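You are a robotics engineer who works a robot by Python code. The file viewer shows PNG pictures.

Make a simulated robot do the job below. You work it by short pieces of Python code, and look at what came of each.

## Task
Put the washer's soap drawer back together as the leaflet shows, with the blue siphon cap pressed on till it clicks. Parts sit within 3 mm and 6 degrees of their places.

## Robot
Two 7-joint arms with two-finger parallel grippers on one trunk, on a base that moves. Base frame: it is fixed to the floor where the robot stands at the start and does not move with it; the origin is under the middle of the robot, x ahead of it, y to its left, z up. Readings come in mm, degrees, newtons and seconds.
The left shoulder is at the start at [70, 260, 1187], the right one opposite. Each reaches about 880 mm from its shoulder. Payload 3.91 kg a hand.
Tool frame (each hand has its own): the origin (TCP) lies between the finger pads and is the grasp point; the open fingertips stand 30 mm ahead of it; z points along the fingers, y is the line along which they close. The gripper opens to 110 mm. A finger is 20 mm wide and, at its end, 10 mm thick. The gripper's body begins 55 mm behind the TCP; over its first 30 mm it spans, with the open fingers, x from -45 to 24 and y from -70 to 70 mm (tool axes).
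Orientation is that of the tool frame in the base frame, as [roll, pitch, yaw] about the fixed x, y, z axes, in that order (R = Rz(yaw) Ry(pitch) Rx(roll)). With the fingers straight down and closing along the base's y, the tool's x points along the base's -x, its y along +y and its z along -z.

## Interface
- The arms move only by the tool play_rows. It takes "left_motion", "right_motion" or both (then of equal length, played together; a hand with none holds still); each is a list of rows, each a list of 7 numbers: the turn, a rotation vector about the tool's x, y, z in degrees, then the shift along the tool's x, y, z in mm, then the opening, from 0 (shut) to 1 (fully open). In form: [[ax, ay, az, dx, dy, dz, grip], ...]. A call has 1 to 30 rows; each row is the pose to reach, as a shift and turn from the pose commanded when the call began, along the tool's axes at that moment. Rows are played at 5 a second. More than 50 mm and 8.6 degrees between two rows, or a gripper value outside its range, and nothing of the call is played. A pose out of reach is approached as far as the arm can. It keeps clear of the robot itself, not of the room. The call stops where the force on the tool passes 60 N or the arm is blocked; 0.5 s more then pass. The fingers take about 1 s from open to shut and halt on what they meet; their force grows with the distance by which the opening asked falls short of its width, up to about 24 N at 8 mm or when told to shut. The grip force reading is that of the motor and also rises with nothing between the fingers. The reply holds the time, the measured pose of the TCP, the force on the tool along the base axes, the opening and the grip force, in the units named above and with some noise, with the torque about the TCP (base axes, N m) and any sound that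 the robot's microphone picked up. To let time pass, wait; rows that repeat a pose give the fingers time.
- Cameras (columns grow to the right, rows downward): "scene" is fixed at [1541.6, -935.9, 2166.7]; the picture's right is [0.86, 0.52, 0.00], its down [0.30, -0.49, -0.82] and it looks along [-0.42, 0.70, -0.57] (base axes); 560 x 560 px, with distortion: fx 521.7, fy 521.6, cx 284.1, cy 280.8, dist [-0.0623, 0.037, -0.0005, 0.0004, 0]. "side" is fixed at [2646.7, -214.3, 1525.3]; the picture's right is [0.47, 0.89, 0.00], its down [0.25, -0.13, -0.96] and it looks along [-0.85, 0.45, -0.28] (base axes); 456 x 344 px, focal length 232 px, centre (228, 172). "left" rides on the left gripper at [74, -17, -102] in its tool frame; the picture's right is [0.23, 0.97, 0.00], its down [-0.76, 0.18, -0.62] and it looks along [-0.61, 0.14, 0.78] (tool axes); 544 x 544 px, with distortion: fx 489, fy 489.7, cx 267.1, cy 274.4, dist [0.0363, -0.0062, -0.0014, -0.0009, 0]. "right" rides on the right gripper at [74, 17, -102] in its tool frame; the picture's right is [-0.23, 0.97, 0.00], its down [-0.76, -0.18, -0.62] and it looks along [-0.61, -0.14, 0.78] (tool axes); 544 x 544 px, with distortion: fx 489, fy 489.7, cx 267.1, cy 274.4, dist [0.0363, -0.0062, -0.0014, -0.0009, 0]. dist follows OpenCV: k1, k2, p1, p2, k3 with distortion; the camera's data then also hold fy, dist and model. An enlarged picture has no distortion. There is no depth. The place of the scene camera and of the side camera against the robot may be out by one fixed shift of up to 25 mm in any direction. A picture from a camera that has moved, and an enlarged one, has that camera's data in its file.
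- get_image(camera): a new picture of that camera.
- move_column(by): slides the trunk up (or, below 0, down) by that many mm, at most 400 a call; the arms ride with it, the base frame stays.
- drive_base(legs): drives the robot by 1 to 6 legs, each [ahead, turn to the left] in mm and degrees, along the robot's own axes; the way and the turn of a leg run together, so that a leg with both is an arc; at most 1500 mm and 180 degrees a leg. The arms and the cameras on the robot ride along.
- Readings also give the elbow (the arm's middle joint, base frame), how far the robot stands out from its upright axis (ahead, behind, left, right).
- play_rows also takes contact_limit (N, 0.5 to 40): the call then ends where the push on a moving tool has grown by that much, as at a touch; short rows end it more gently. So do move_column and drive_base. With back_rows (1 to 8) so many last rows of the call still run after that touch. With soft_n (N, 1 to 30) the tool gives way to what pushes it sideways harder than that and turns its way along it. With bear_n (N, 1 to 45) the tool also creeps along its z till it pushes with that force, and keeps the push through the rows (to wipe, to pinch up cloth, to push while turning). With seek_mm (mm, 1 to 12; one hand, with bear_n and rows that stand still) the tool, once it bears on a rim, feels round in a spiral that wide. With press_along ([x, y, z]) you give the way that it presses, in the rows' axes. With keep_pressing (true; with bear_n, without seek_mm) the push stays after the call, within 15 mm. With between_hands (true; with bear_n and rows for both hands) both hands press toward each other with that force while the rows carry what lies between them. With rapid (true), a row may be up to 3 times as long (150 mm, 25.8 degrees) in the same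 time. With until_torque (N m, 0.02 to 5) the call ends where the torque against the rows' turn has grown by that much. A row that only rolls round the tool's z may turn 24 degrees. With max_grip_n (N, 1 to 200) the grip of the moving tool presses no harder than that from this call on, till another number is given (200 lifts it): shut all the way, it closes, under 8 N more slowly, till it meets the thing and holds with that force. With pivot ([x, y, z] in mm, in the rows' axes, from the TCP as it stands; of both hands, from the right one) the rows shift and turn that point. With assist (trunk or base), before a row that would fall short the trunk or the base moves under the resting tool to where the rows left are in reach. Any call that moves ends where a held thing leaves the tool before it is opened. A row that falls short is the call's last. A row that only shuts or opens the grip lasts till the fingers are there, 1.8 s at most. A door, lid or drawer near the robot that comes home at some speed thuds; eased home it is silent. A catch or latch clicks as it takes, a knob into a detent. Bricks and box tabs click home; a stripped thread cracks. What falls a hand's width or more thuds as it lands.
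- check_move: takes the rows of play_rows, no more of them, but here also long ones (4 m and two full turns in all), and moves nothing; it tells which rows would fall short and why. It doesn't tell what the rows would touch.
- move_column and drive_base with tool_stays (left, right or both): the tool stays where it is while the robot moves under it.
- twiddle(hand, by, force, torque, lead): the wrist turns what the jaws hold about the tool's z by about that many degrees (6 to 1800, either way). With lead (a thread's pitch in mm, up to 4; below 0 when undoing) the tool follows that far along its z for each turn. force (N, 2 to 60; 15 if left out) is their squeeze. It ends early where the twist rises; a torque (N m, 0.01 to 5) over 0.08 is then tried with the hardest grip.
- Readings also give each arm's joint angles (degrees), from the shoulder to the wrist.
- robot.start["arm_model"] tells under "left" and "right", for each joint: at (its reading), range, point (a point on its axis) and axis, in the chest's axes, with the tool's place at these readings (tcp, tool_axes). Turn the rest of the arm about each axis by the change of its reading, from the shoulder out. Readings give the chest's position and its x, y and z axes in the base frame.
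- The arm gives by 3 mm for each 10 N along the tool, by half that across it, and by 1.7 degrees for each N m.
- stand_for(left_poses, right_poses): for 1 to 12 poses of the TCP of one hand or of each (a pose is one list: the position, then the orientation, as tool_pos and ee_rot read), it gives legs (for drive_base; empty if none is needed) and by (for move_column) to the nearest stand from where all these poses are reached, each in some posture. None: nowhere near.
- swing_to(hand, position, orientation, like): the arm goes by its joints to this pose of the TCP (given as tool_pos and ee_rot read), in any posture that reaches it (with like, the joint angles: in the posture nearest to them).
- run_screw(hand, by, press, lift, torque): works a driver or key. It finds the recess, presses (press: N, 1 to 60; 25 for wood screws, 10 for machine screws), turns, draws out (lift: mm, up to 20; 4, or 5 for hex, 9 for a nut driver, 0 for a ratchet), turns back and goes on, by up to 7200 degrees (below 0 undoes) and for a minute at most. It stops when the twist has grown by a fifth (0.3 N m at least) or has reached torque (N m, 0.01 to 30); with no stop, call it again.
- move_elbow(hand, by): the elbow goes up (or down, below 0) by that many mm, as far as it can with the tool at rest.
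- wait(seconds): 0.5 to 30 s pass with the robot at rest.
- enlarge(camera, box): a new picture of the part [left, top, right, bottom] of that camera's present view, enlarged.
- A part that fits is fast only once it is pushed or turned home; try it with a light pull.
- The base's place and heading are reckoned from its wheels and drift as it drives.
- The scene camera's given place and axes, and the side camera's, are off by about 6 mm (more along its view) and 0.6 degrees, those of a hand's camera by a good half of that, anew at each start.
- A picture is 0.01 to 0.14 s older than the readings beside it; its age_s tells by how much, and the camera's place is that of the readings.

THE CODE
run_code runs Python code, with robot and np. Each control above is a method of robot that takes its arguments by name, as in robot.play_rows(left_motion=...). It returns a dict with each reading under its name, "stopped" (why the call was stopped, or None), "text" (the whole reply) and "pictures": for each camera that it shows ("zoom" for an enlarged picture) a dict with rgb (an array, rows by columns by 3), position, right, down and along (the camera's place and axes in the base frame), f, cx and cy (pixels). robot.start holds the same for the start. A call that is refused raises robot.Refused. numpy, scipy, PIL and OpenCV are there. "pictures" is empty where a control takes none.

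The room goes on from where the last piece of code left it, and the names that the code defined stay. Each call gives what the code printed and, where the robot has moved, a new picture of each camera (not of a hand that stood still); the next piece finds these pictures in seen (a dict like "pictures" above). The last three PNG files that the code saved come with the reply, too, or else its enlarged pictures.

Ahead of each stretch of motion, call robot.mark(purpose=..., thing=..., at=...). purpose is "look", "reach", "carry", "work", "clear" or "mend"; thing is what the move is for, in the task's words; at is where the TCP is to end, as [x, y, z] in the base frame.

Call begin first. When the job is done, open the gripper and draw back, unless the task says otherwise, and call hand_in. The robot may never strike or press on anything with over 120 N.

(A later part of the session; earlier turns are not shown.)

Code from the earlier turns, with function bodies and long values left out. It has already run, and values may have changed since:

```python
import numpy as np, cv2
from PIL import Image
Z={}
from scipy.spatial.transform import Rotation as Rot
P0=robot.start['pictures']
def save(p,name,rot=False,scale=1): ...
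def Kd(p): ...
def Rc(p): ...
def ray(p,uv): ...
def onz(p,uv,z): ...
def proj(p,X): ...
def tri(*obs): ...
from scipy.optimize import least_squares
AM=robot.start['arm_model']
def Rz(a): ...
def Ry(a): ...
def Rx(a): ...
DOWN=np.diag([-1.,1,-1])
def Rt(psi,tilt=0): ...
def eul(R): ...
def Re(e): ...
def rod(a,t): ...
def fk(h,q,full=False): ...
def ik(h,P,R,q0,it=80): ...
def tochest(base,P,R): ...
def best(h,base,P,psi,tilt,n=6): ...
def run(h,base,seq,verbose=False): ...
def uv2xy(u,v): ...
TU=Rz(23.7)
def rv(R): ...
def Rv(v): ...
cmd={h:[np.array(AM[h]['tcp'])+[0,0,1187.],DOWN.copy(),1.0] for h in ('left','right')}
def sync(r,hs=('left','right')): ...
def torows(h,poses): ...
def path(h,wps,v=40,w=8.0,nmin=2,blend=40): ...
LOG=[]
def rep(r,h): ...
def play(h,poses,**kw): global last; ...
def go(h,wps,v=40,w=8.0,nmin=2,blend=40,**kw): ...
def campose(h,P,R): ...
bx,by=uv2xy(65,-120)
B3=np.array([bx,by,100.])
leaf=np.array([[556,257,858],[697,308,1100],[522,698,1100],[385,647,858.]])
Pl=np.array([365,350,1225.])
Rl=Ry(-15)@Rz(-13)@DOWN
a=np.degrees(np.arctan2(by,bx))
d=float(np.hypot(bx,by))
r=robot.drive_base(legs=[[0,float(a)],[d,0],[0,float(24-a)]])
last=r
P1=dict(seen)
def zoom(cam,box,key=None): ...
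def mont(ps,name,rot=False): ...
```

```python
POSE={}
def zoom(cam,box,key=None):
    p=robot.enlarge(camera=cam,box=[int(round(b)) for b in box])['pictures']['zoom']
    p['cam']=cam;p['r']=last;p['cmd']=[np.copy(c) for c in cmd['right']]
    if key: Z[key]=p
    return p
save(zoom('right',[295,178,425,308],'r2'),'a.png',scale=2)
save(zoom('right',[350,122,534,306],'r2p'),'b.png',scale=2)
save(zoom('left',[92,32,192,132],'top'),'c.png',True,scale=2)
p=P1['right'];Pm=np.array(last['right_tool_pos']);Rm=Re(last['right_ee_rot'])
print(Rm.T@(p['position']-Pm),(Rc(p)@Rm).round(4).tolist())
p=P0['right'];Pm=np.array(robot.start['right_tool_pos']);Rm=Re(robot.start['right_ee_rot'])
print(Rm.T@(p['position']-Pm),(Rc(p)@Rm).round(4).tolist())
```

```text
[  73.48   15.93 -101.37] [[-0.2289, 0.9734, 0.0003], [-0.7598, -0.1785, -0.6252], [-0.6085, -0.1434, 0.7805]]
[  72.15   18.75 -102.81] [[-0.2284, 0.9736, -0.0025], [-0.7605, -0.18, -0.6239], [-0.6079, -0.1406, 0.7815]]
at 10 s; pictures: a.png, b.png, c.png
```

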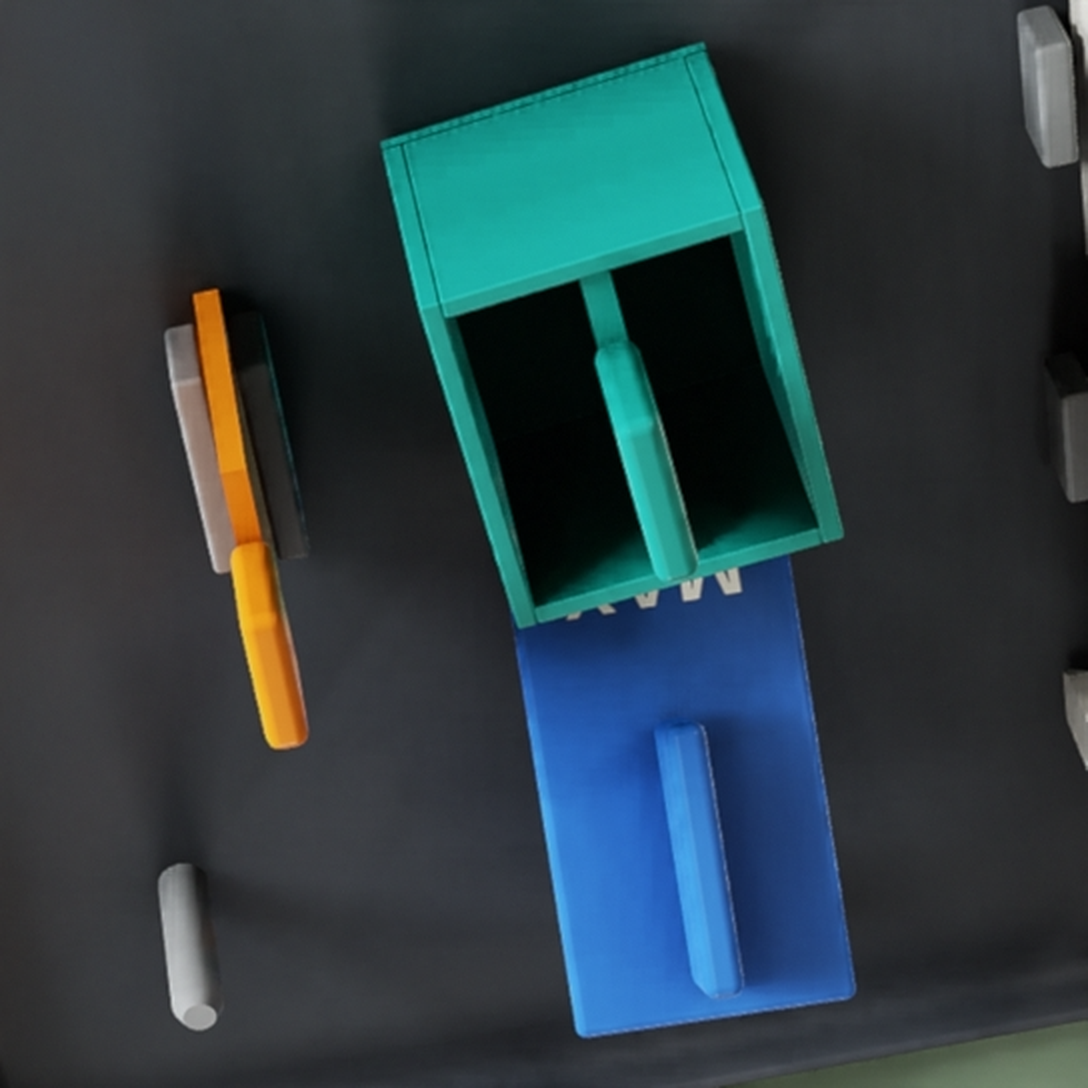

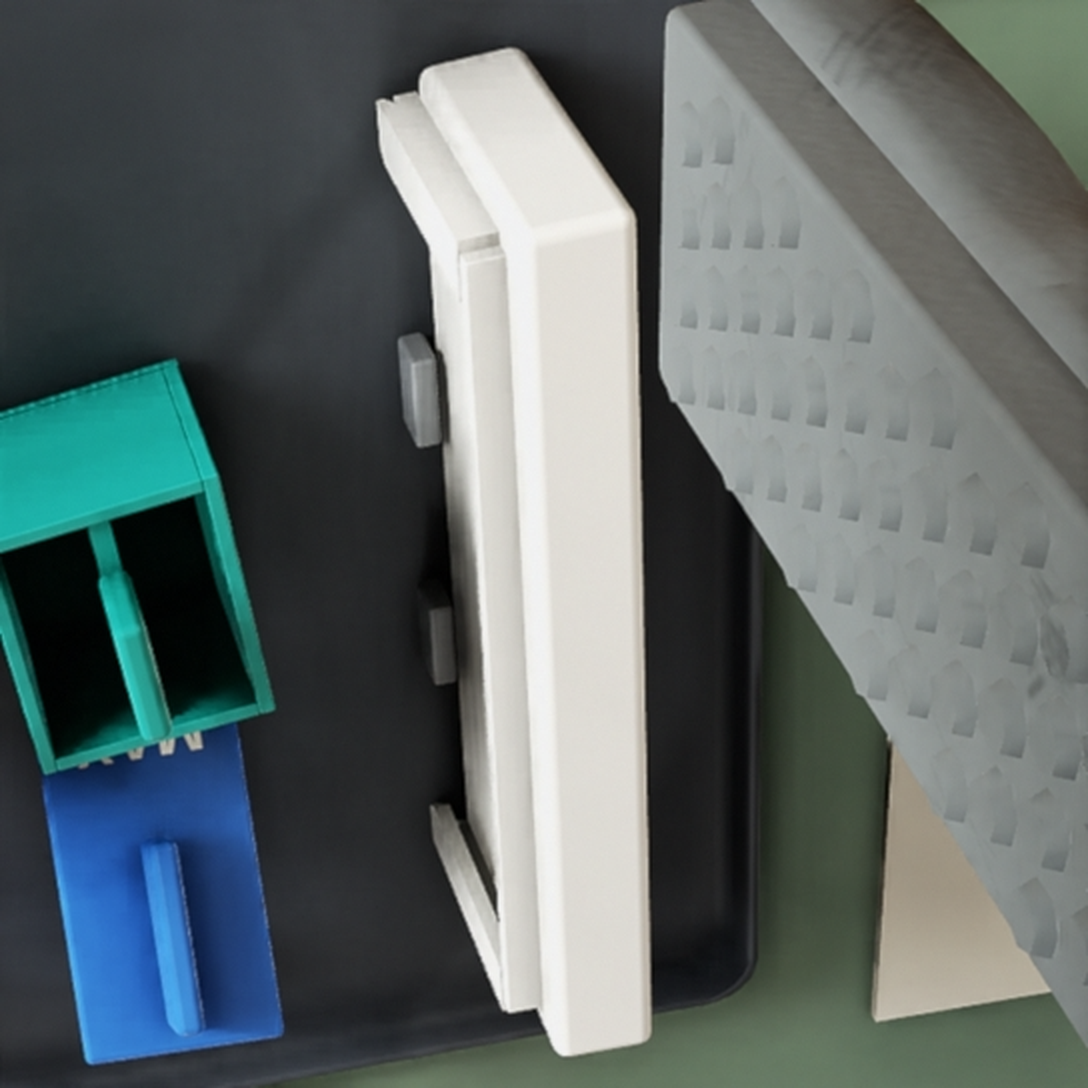

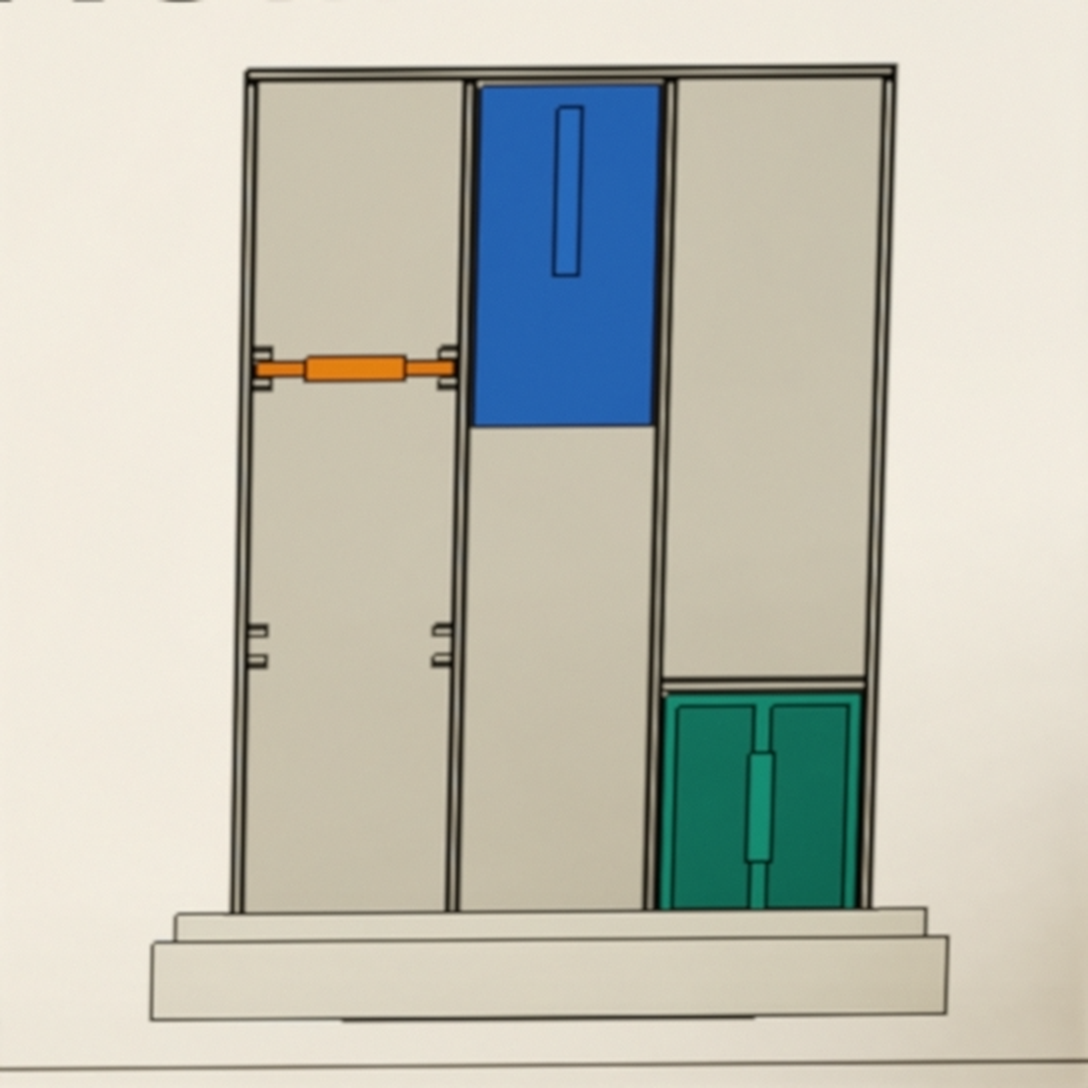

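```python
def S(k,u,v,s=2): return (Z[k],((u+.5)/s-.5,(v+.5)/s-.5))
prs=dict(div_bot=((193,292),(203,748)),div_sh=((222,473),(189,602)),div_tab1=((265,622),(236,541)),div_tab2=((287,745),(332,547)),peg=((199,1016),(644,764)),
 teal_a=((420,308),(146,503)),teal_b=((762,208),(171,377)),teal_c=((844,537),(407,381)),teal_d=((519,629),(385,507)),teal_e=((381,143),(157,646)),
 cap_a=((580,1036),(699,540)),cap_b=((855,996),(738,420)))
for k,(a,b) in prs.items(): print(k,tri(S('r2',*a),S('t2',*b,1.6)))
save(zoom('scene',[196,338,256,398],'st'),'a.png',scale=2)
save(zoom('right',[0,120,200,320],'r2d'),'b.png',scale=2)
save(zoom('scene',[112,406,208,502],'sd'),'c.png',scale=2)
```

```text
div_bot (array([651.6,  27.1, 867.2]), [4.9, 4.9])
div_sh (array([651.6,  27.7, 914.4]), [5.5, 5.5])
div_tab1 (array([662.1,  34.5, 933.3]), [5.8, 5.8])
div_tab2 (array([682.8,  43.2, 933.3]), [6.9, 6.9])
peg (array([764.3,  51.6, 896.9]), [7.0, 7.0])
teal_a (array([622.2,  48.2, 914.8]), [5.9, 5.9])
teal_b (array([600.2,  87.3, 915.1]), [5.1, 5.1])
teal_c (array([650.1, 115.7, 913.7]), [6.3, 6.3])
teal_d (array([672.2,  76. , 914.1]), [7.0, 7.0])
teal_e (array([622.4,  47.3, 869.5]), [4.7, 4.7])
cap_a (array([744.4, 104.8, 914.9]), [7.0, 7.0])
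cap_b (array([729.6, 143.1, 915.9]), [7.0, 7.0])
at 10 s; pictures: a.png, b.png, c.png
```

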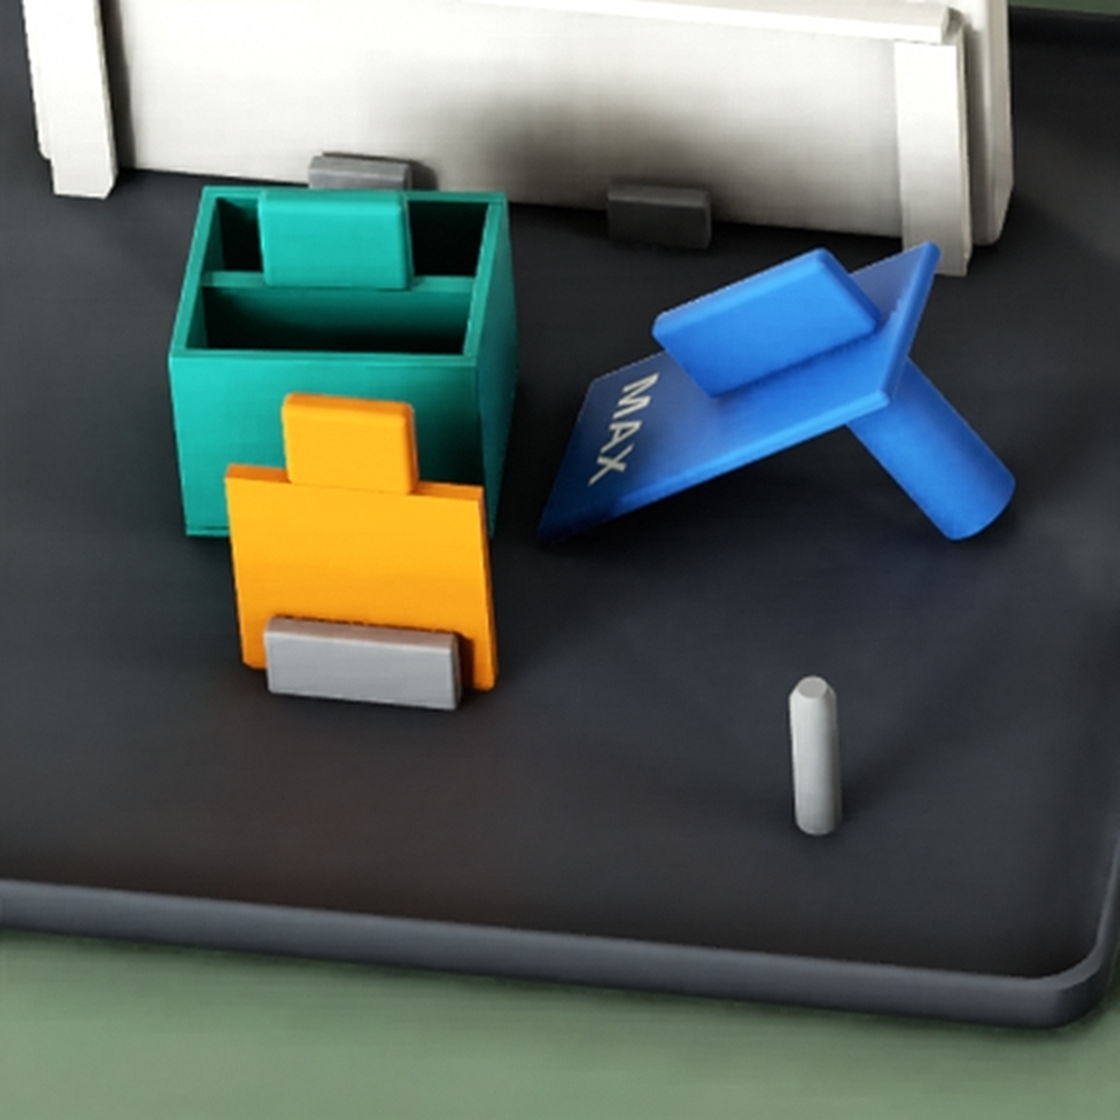

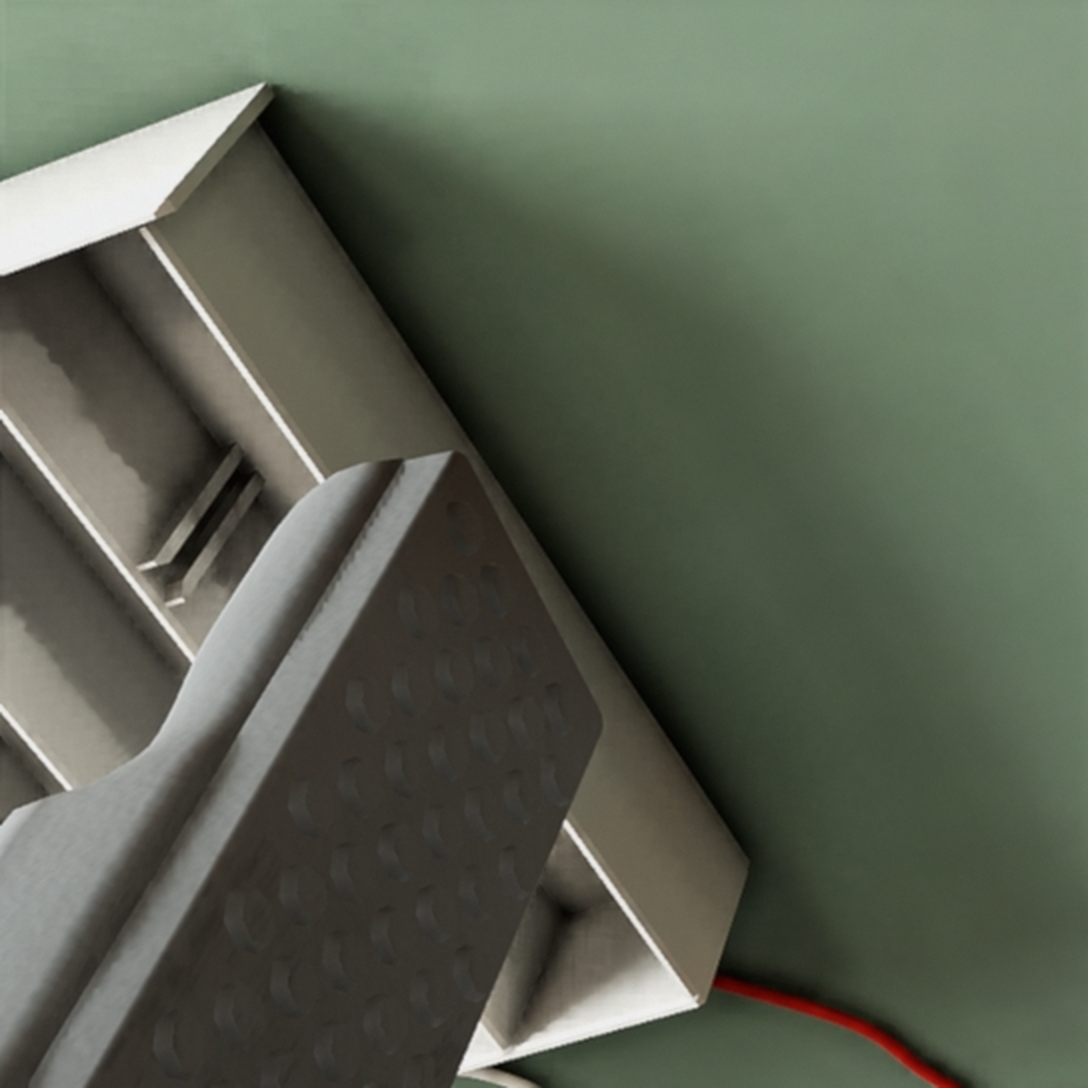

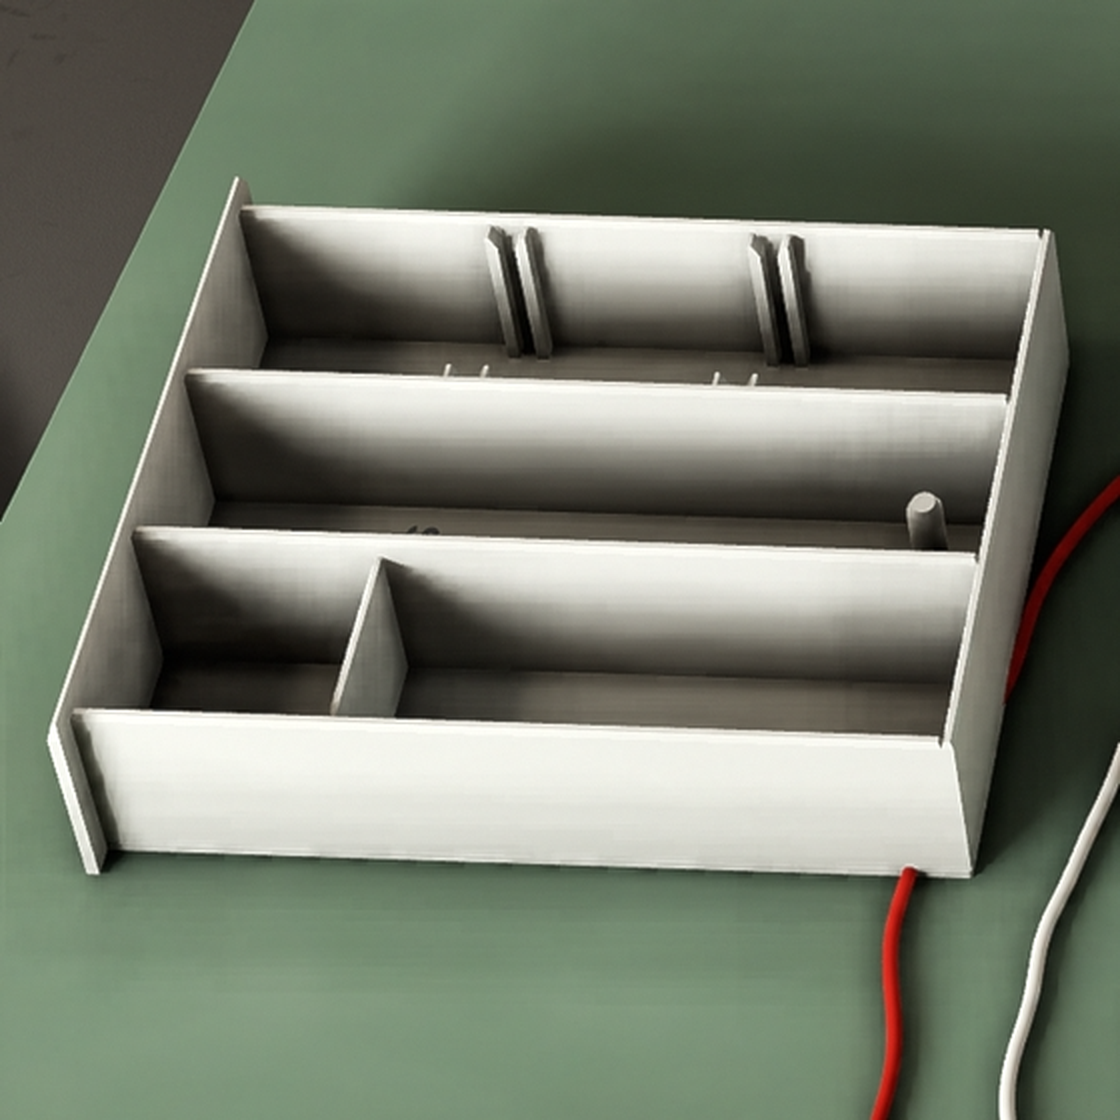

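```python
zoom('right',[440,100,544,204],'fR0');zoom('right',[30,185,134,289],'fL0')
Pa=cmd['right'][0].copy();Pb=np.array([670,33,1015.])
wp=[((Pa+Pb)/2+[25,5,15],Rt(-68),0.62),(Pb,Rt(-157),0.24)]
ps=path('right',wp,blend=150);print(len(ps))
c=robot.check_move(right_motion=torows('right',ps))['text'];print(c)
if c.startswith('every'):
    robot.mark(purpose='reach',thing='orange divider',at=Pb.tolist())
    r=play('right',ps)
    save(zoom('right',[130,0,330,200],'r3'),'a.png',scale=2)
    save(zoom('scene',[170,290,270,390],'s3'),'b.png',scale=2)
```

```text
25
every row is in reach
right t 15.9 stop: None pos [ 670.4   33.1 1014.7] err [ 0.4  0.1 -0.3] roterr [ 0.04 -0.09 -0.1 ] F [0.5, -0.1, -0.3] T [0.01, 0.0, -0.02] open 25.9 0.1 q [100.9, 9.3, -111.8, 83.6, -71.2, 12.8, -16.8]
   > right joints allow a turn about the tool's z of: [190.0, -170.0]
at 16 s; pictures: scene, right, side, a.png, b.png
```

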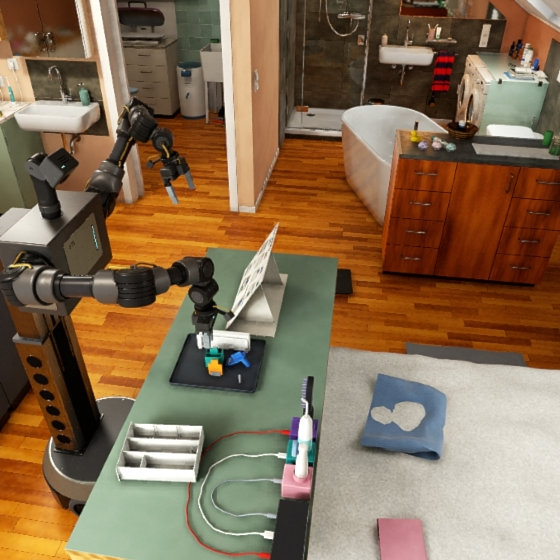

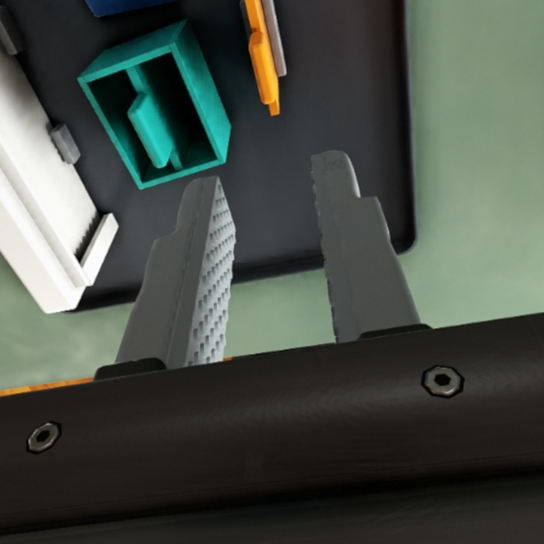

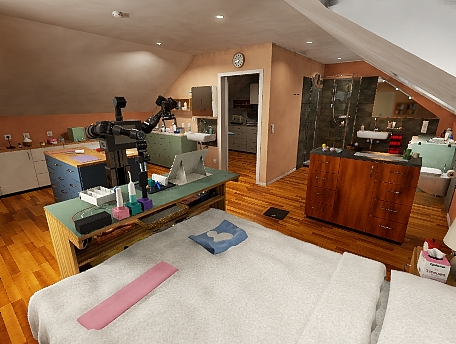

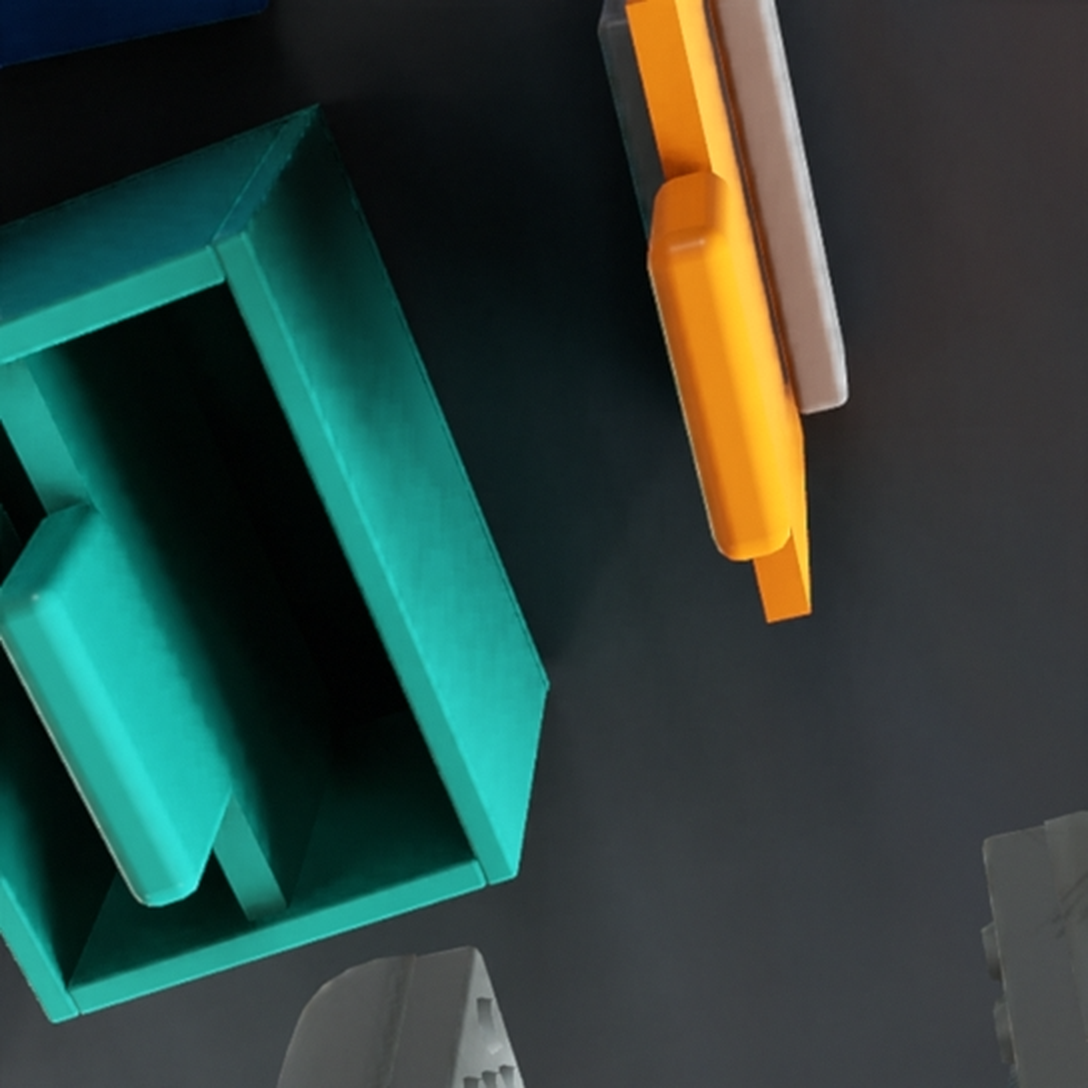

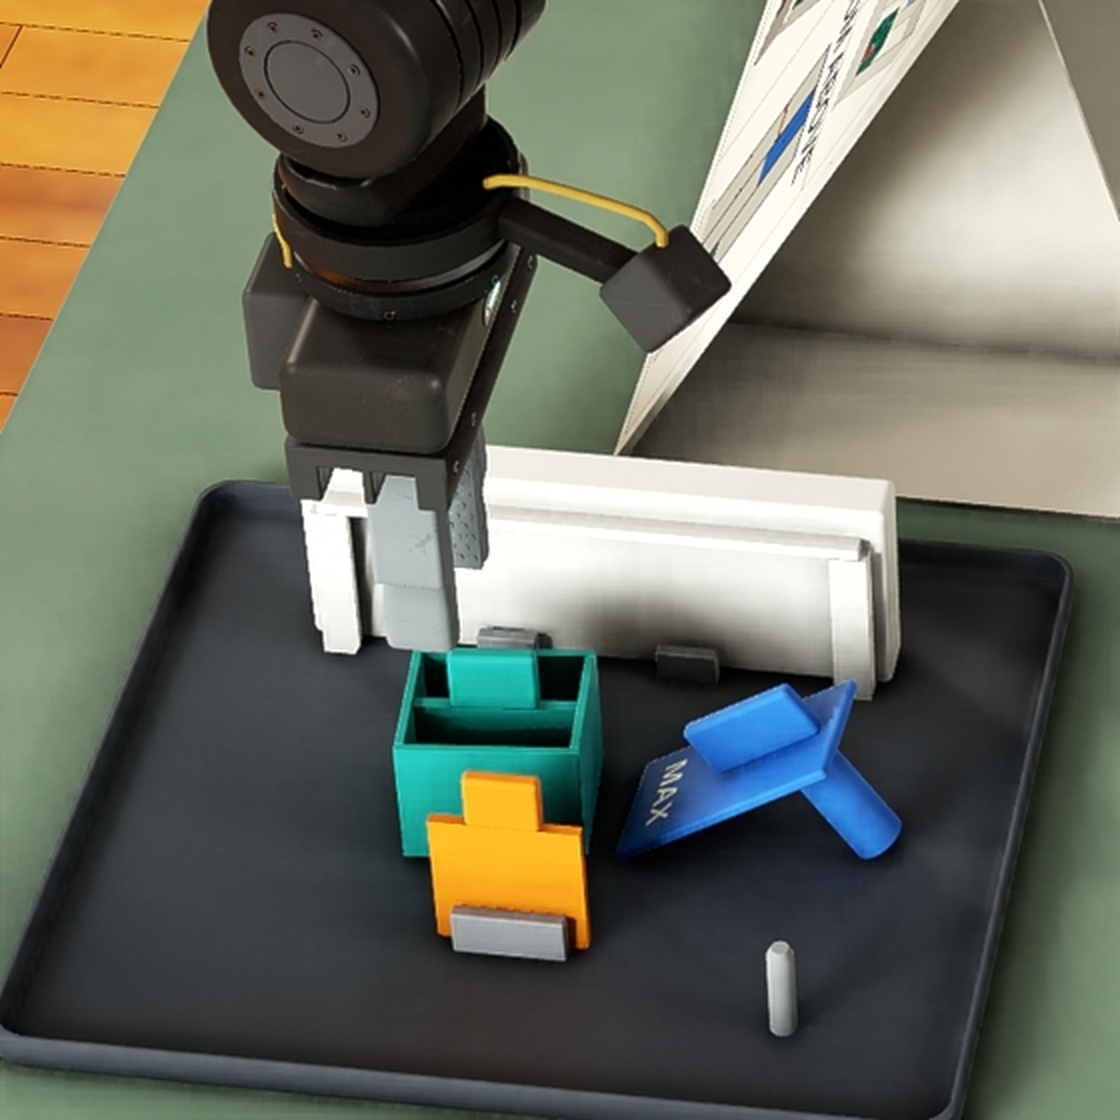

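```python
mont([Z['fL0'],Z['fR0']],'a.png')
save(zoom('right',[170,120,370,320],'f3'),'b.png',scale=2)
save(zoom('right',[0,0,330,330],'r3b'),'c.png',scale=2)
```

```text
at 16 s; pictures: a.png, b.png, c.png
```

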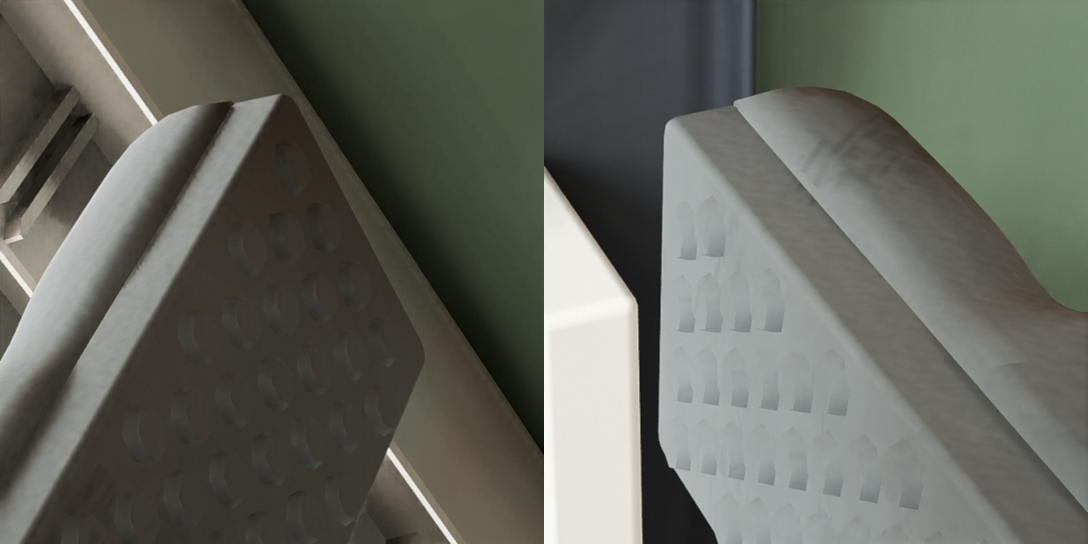

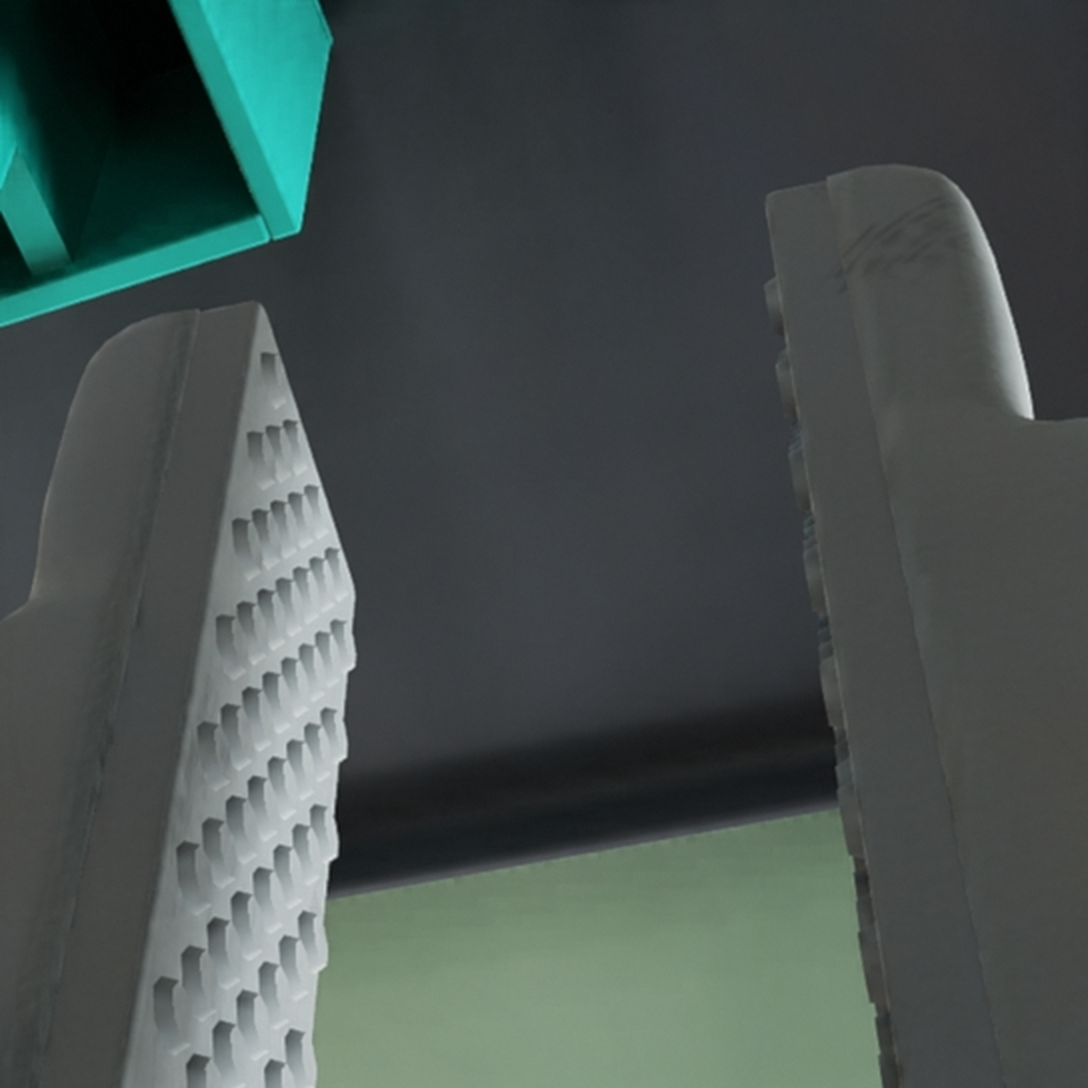

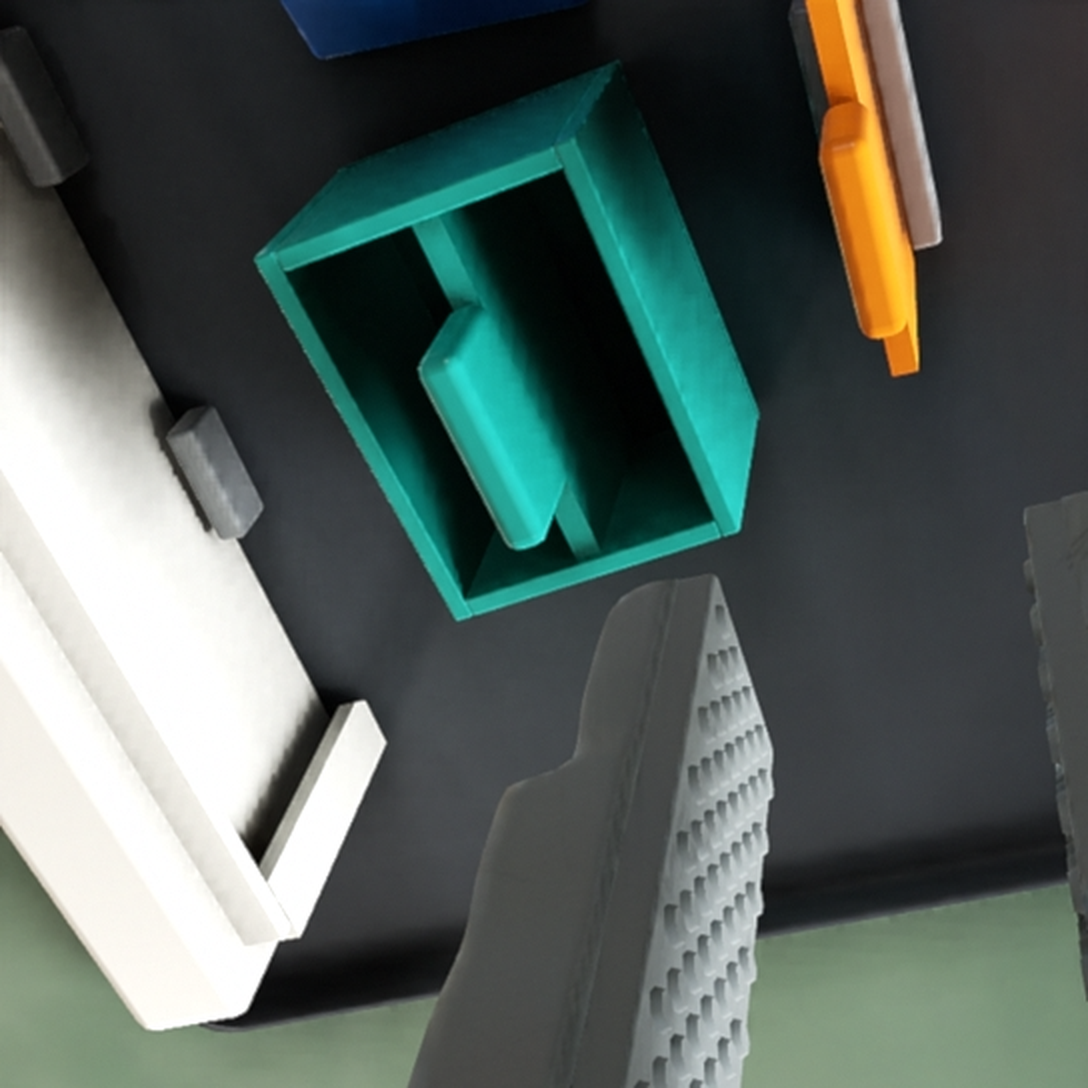

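```python
CN=np.array([[-0.2287,0.9735,0],[-0.7603,-0.1786,-0.6245],[-0.608,-0.1428,0.781]]);U_,_,V_=np.linalg.svd(CN);CN=U_@V_
CP=np.array([73.7,17.3,-102.])
PR={}   # name -> (prior mean, sigma)
X={}
def par(**k):
    for n,(m,s) in k.items():
        PR[n]=(np.atleast_1d(np.array(m,float)),np.ones(np.size(m))*s); X[n]=PR[n][0].copy()
par(hp=([0,0,0],3),hr=([0,0,0],.4),sp=([0,0,0],25),sr=([0,0,0],[.6,.6,2]),fw=(10,.4),fd=(.4,.4),fl=(30,.3),hf=(0,.004),sf=(0,.004))
VW={}
def view(p):
    t=p['r']['t']
    if t not in VW:
        r=p['r'];Pm=np.array(r['right_tool_pos']);Rm=Re(r['right_ee_rot']);Pc,Rc0,_=p['cmd']
        P=(Pm+Pc)/2;R=Rv(rv(Rm@Rc0.T)/2)@Rc0
        VW[t]=(P,R,r['right_opening']);par(**{f'vp{t}':([0,0,0],.4),f'vr{t}':([0,0,0],.08)})
    return t
def tpose(t,x=None):
    x=x or X;P,R,_=VW[t];return P+x[f'vp{t}'],cv2.Rodrigues(np.radians(x[f'vr{t}']))[0]@R
RS=Rc(P0['scene'])
def cal(k,x=None):
    x=x or X;p=Z[k];q={a:b for a,b in p.items()}
    if p['cam']=='scene':
        q['position']=p['position']+x['sp'];M=RS@cv2.Rodrigues(np.radians(x['sr']))[0].T;q['f']=p['f']*(1+x['sf'][0])
    else:
        P,R=tpose(view(p),x);q['position']=P+R@(CP+x['hp']);M=CN@cv2.Rodrigues(np.radians(x['hr']))[0].T@R.T;q['f']=p['f']*(1+x['hf'][0])
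    q['right'],q['down'],q['along']=M;q['M']=M;return q
def pj(q,W):
    c=(np.atleast_2d(W)-q['position'])@q['M'].T;return c[:,:2]/c[:,2:]*q['f']+[q['cx'],q['cy']]
OBS=[]
def ob(k,fn,u,v,s=2,sig=1.0,tool=False,name=''):
    if tool or Z[k]['cam']!='scene': view(Z[k])
    OBS.append(dict(k=k,fn=fn,uv=np.array([(u+.5)/s-.5,(v+.5)/s-.5]),sig=sig,tool=tool,name=name or f'{k}({u},{v})'))
def solve(show=(),thr=2.5):
    names=list(PR);sz=[len(PR[n][0]) for n in names];ix=np.r_[0,np.cumsum(sz)]
    m=np.concatenate([PR[n][0] for n in names]);sg=np.concatenate([PR[n][1] for n in names])
    un=lambda z:{n:z[ix[i]:ix[i+1]] for i,n in enumerate(names)}
    def f(z):
        x=un(z);C={k:cal(k,x) for k in {o['k'] for o in OBS}};res=[]
        for o in OBS:
            W=np.array(o['fn'](x),float)
            if o['tool']:
                P,R=tpose(Z[o['k']]['r']['t'],x);W=P+W@R.T
            uv=pj(C[o['k']],W)
            if len(uv)==2:
                d=uv[1]-uv[0];d/=np.linalg.norm(d);e=uv[0]-o['uv'];res.append(np.array([e[0]*d[1]-e[1]*d[0],0])/o['sig'])
            else: res.append((uv[0]-o['uv'])/o['sig'])
        return np.r_[np.concatenate(res),(z-m)/sg]
    s=least_squares(f,np.concatenate([X[n] for n in names]),x_scale='jac',loss='soft_l1',f_scale=2,max_nfev=25,ftol=1e-5)
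    X.update({n:v.copy() for n,v in un(s.x).items()});sd=un(np.sqrt(np.diag(np.linalg.inv(s.jac.T@s.jac))))
    e=s.fun[:2*len(OBS)].reshape(-1,2);print('rms',np.sqrt((e**2).mean()).round(2),[(o['name'],r.round(1).tolist()) for o,r in zip(OBS,e) if np.abs(r).max()>thr])
    for n in show: print(n,X[n],'+-',sd[n])
def fing(sx,sy,op): return lambda x:[sx*x['fw'][0],sy*(op/2+x['fd'][0]),x['fl'][0]]
for k,sx,sy,op,u,v,s in [('fL0',1,-1,110,289,93,1),('fL0',-1,-1,110,426,357,1),('fR0',1,1,110,121,120,1),('fR0',-1,1,110,114,442,1),('f3',1,-1,25.9,260,301,2),('f3',-1,-1,25.9,356,592,2),('f3',1,1,25.9,765,192,2),('s3',1,-1,25.9,487,569,2)]:
    ob(k,fing(sx,sy,op),u,v,s,3 if s==1 else 1.5,True)
par(ztray=(862,10),teal=([636,80,30],20),tealD=([57,45,45],5),div=([670,35,23],20),divD=([46,3.2,47],[3,.5,3]),divlean=(0,2))
def rz(a): c,s=np.cos(np.radians(a)),np.sin(np.radians(a));return np.array([[c,-s,0],[s,c,0],[0,0,1]])
def rx(a): c,s=np.cos(np.radians(a)),np.sin(np.radians(a));return np.array([[1,0,0],[0,c,-s],[0,s,c]])
def ry(a): c,s=np.cos(np.radians(a)),np.sin(np.radians(a));return np.array([[c,0,s],[0,1,0],[-s,0,c]])
def teal(a,b,c): return lambda x:np.r_[x['teal'][:2],x['ztray']]+rz(x['teal'][2])@(x['tealD']*[a/2,b/2,c])
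def div(a,b,c): return lambda x:np.r_[x['div'][:2],x['ztray']]+rz(x['div'][2])@rx(x['divlean'][0])@(x['divD']*[a/2,b/2,c])
for k,L in dict(r2=[(-1,-1,1,420,308),(-1,1,1,762,208),(1,1,1,844,537),(1,-1,1,519,629),(-1,-1,0,381,143),(-1,1,0,703,43)],
  r3b=[(1,-1,1,575,139),(1,1,1,255,260),(-1,1,1,457,620),(-1,-1,1,739,531),(1,-1,0,619,61),(-1,-1,0,759,416)],
  st=[(-1,-1,1,169,358),(-1,1,1,204,186),(1,1,1,508,193),(1,-1,1,477,364),(-1,-1,0,186,535)]).items():
    for a,b,c,u,v in L: ob(k,teal(a,b,c),u,v)
for k,L in dict(r2=[(-1,-1,0,193,292),(-1,1,0,218,289),(-1,-1,1,221,474),(-1,1,1,246,470)],r3=[(-1,1,1,768,623),(-1,-1,1,811,614),(1,1,1,624,3)],
  st=[(-1,-1,1,225,477),(1,-1,1,481,500),(-1,1,1,228,463),(1,1,1,483,486),(-1,-1,0,245,667),(1,-1,0,495,690)]).items():
    for a,b,c,u,v in L: ob(k,div(a,b,c),u,v,sig=1 if c else 2)
solve(['hp','hr','hf','sp','sr','fw','fd','fl','ztray','teal','tealD','div','divD','divlean'])
def T(*o): return tri(*[(cal(k),((u+.5)/s-.5,(v+.5)/s-.5)) for k,u,v,s in [(*a,2)[:4] for a in o]])
print(T(('r2',265,622),('r3',745,556),('st',289,397)),T(('r2',287,745),('r3',685,250),('st',406,407)))
```

```text
rms 0.67 [('s3(487,569)', [-2.5, -1.2])]
hp [-1.62 -1.63  0.81] +- [0.57 0.28 0.71]
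hr [ 0.12  0.13 -0.32] +- [0.09 0.18 0.09]
hf [0.] +- [0.]
sp [ -0.15  -5.4  -15.45] +- [ 9.43 10.08 11.2 ]
sr [-0.22 -0.19 -0.29] +- [0.29 0.28 0.27]
fw [9.72] +- [0.08]
fd [0.86] +- [0.13]
fl [30.13] +- [0.31]
ztray [846.] +- [2.72]
teal [645.52  83.51  28.84] +- [0.5  0.52 0.17]
tealD [57.86 47.32 45.91] +- [0.3  0.27 0.48]
div [682.6   38.43  23.33] +- [0.49 0.56 0.26]
divD [48.17  3.59 48.35] +- [0.27 0.18 0.55]
divlean [-0.11] +- [0.47]
(array([672. ,  34.8, 913.4]), [0.3, 0.4, 0.6]) (array([692.5,  42.9, 913.8]), [0.6, 0.1, 0.7])
at 16 s; pictures: none, as the robot has not moved
```

```python
G=np.array([682.6,38.4,927.]);Rg=Rt(23.3-180)
robot.mark(purpose='reach',thing='orange divider',at=G.tolist())
r=go('right',[(G+[0,0,35],Rg,None),(G,Rg,None)],v=22,blend=20)
save(zoom('right',[130,20,370,260],'r4'),'a.png',scale=2)
save(zoom('scene',[190,330,256,396],'s4'),'b.png',scale=2)
save(zoom('right',[0,0,330,330],'r4b'),'c.png',scale=2)
```

```text
right t 17.8 stop: None pos [683.8  38.7 927.1] err [1.2 0.3 0.1] roterr [-0.04  0.09  0.3 ] F [0.2, -0.8, -0.4] T [-0.01, 0.04, 0.01] open 25.9 0.2 q [92.3, 6.1, -117.9, 73.7, -64.0, 9.8, -22.4]
   > right joints allow a turn about the tool's z of: [200.0, -160.0]
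at 18 s; pictures: scene, right, side, a.png, b.png, c.png
```

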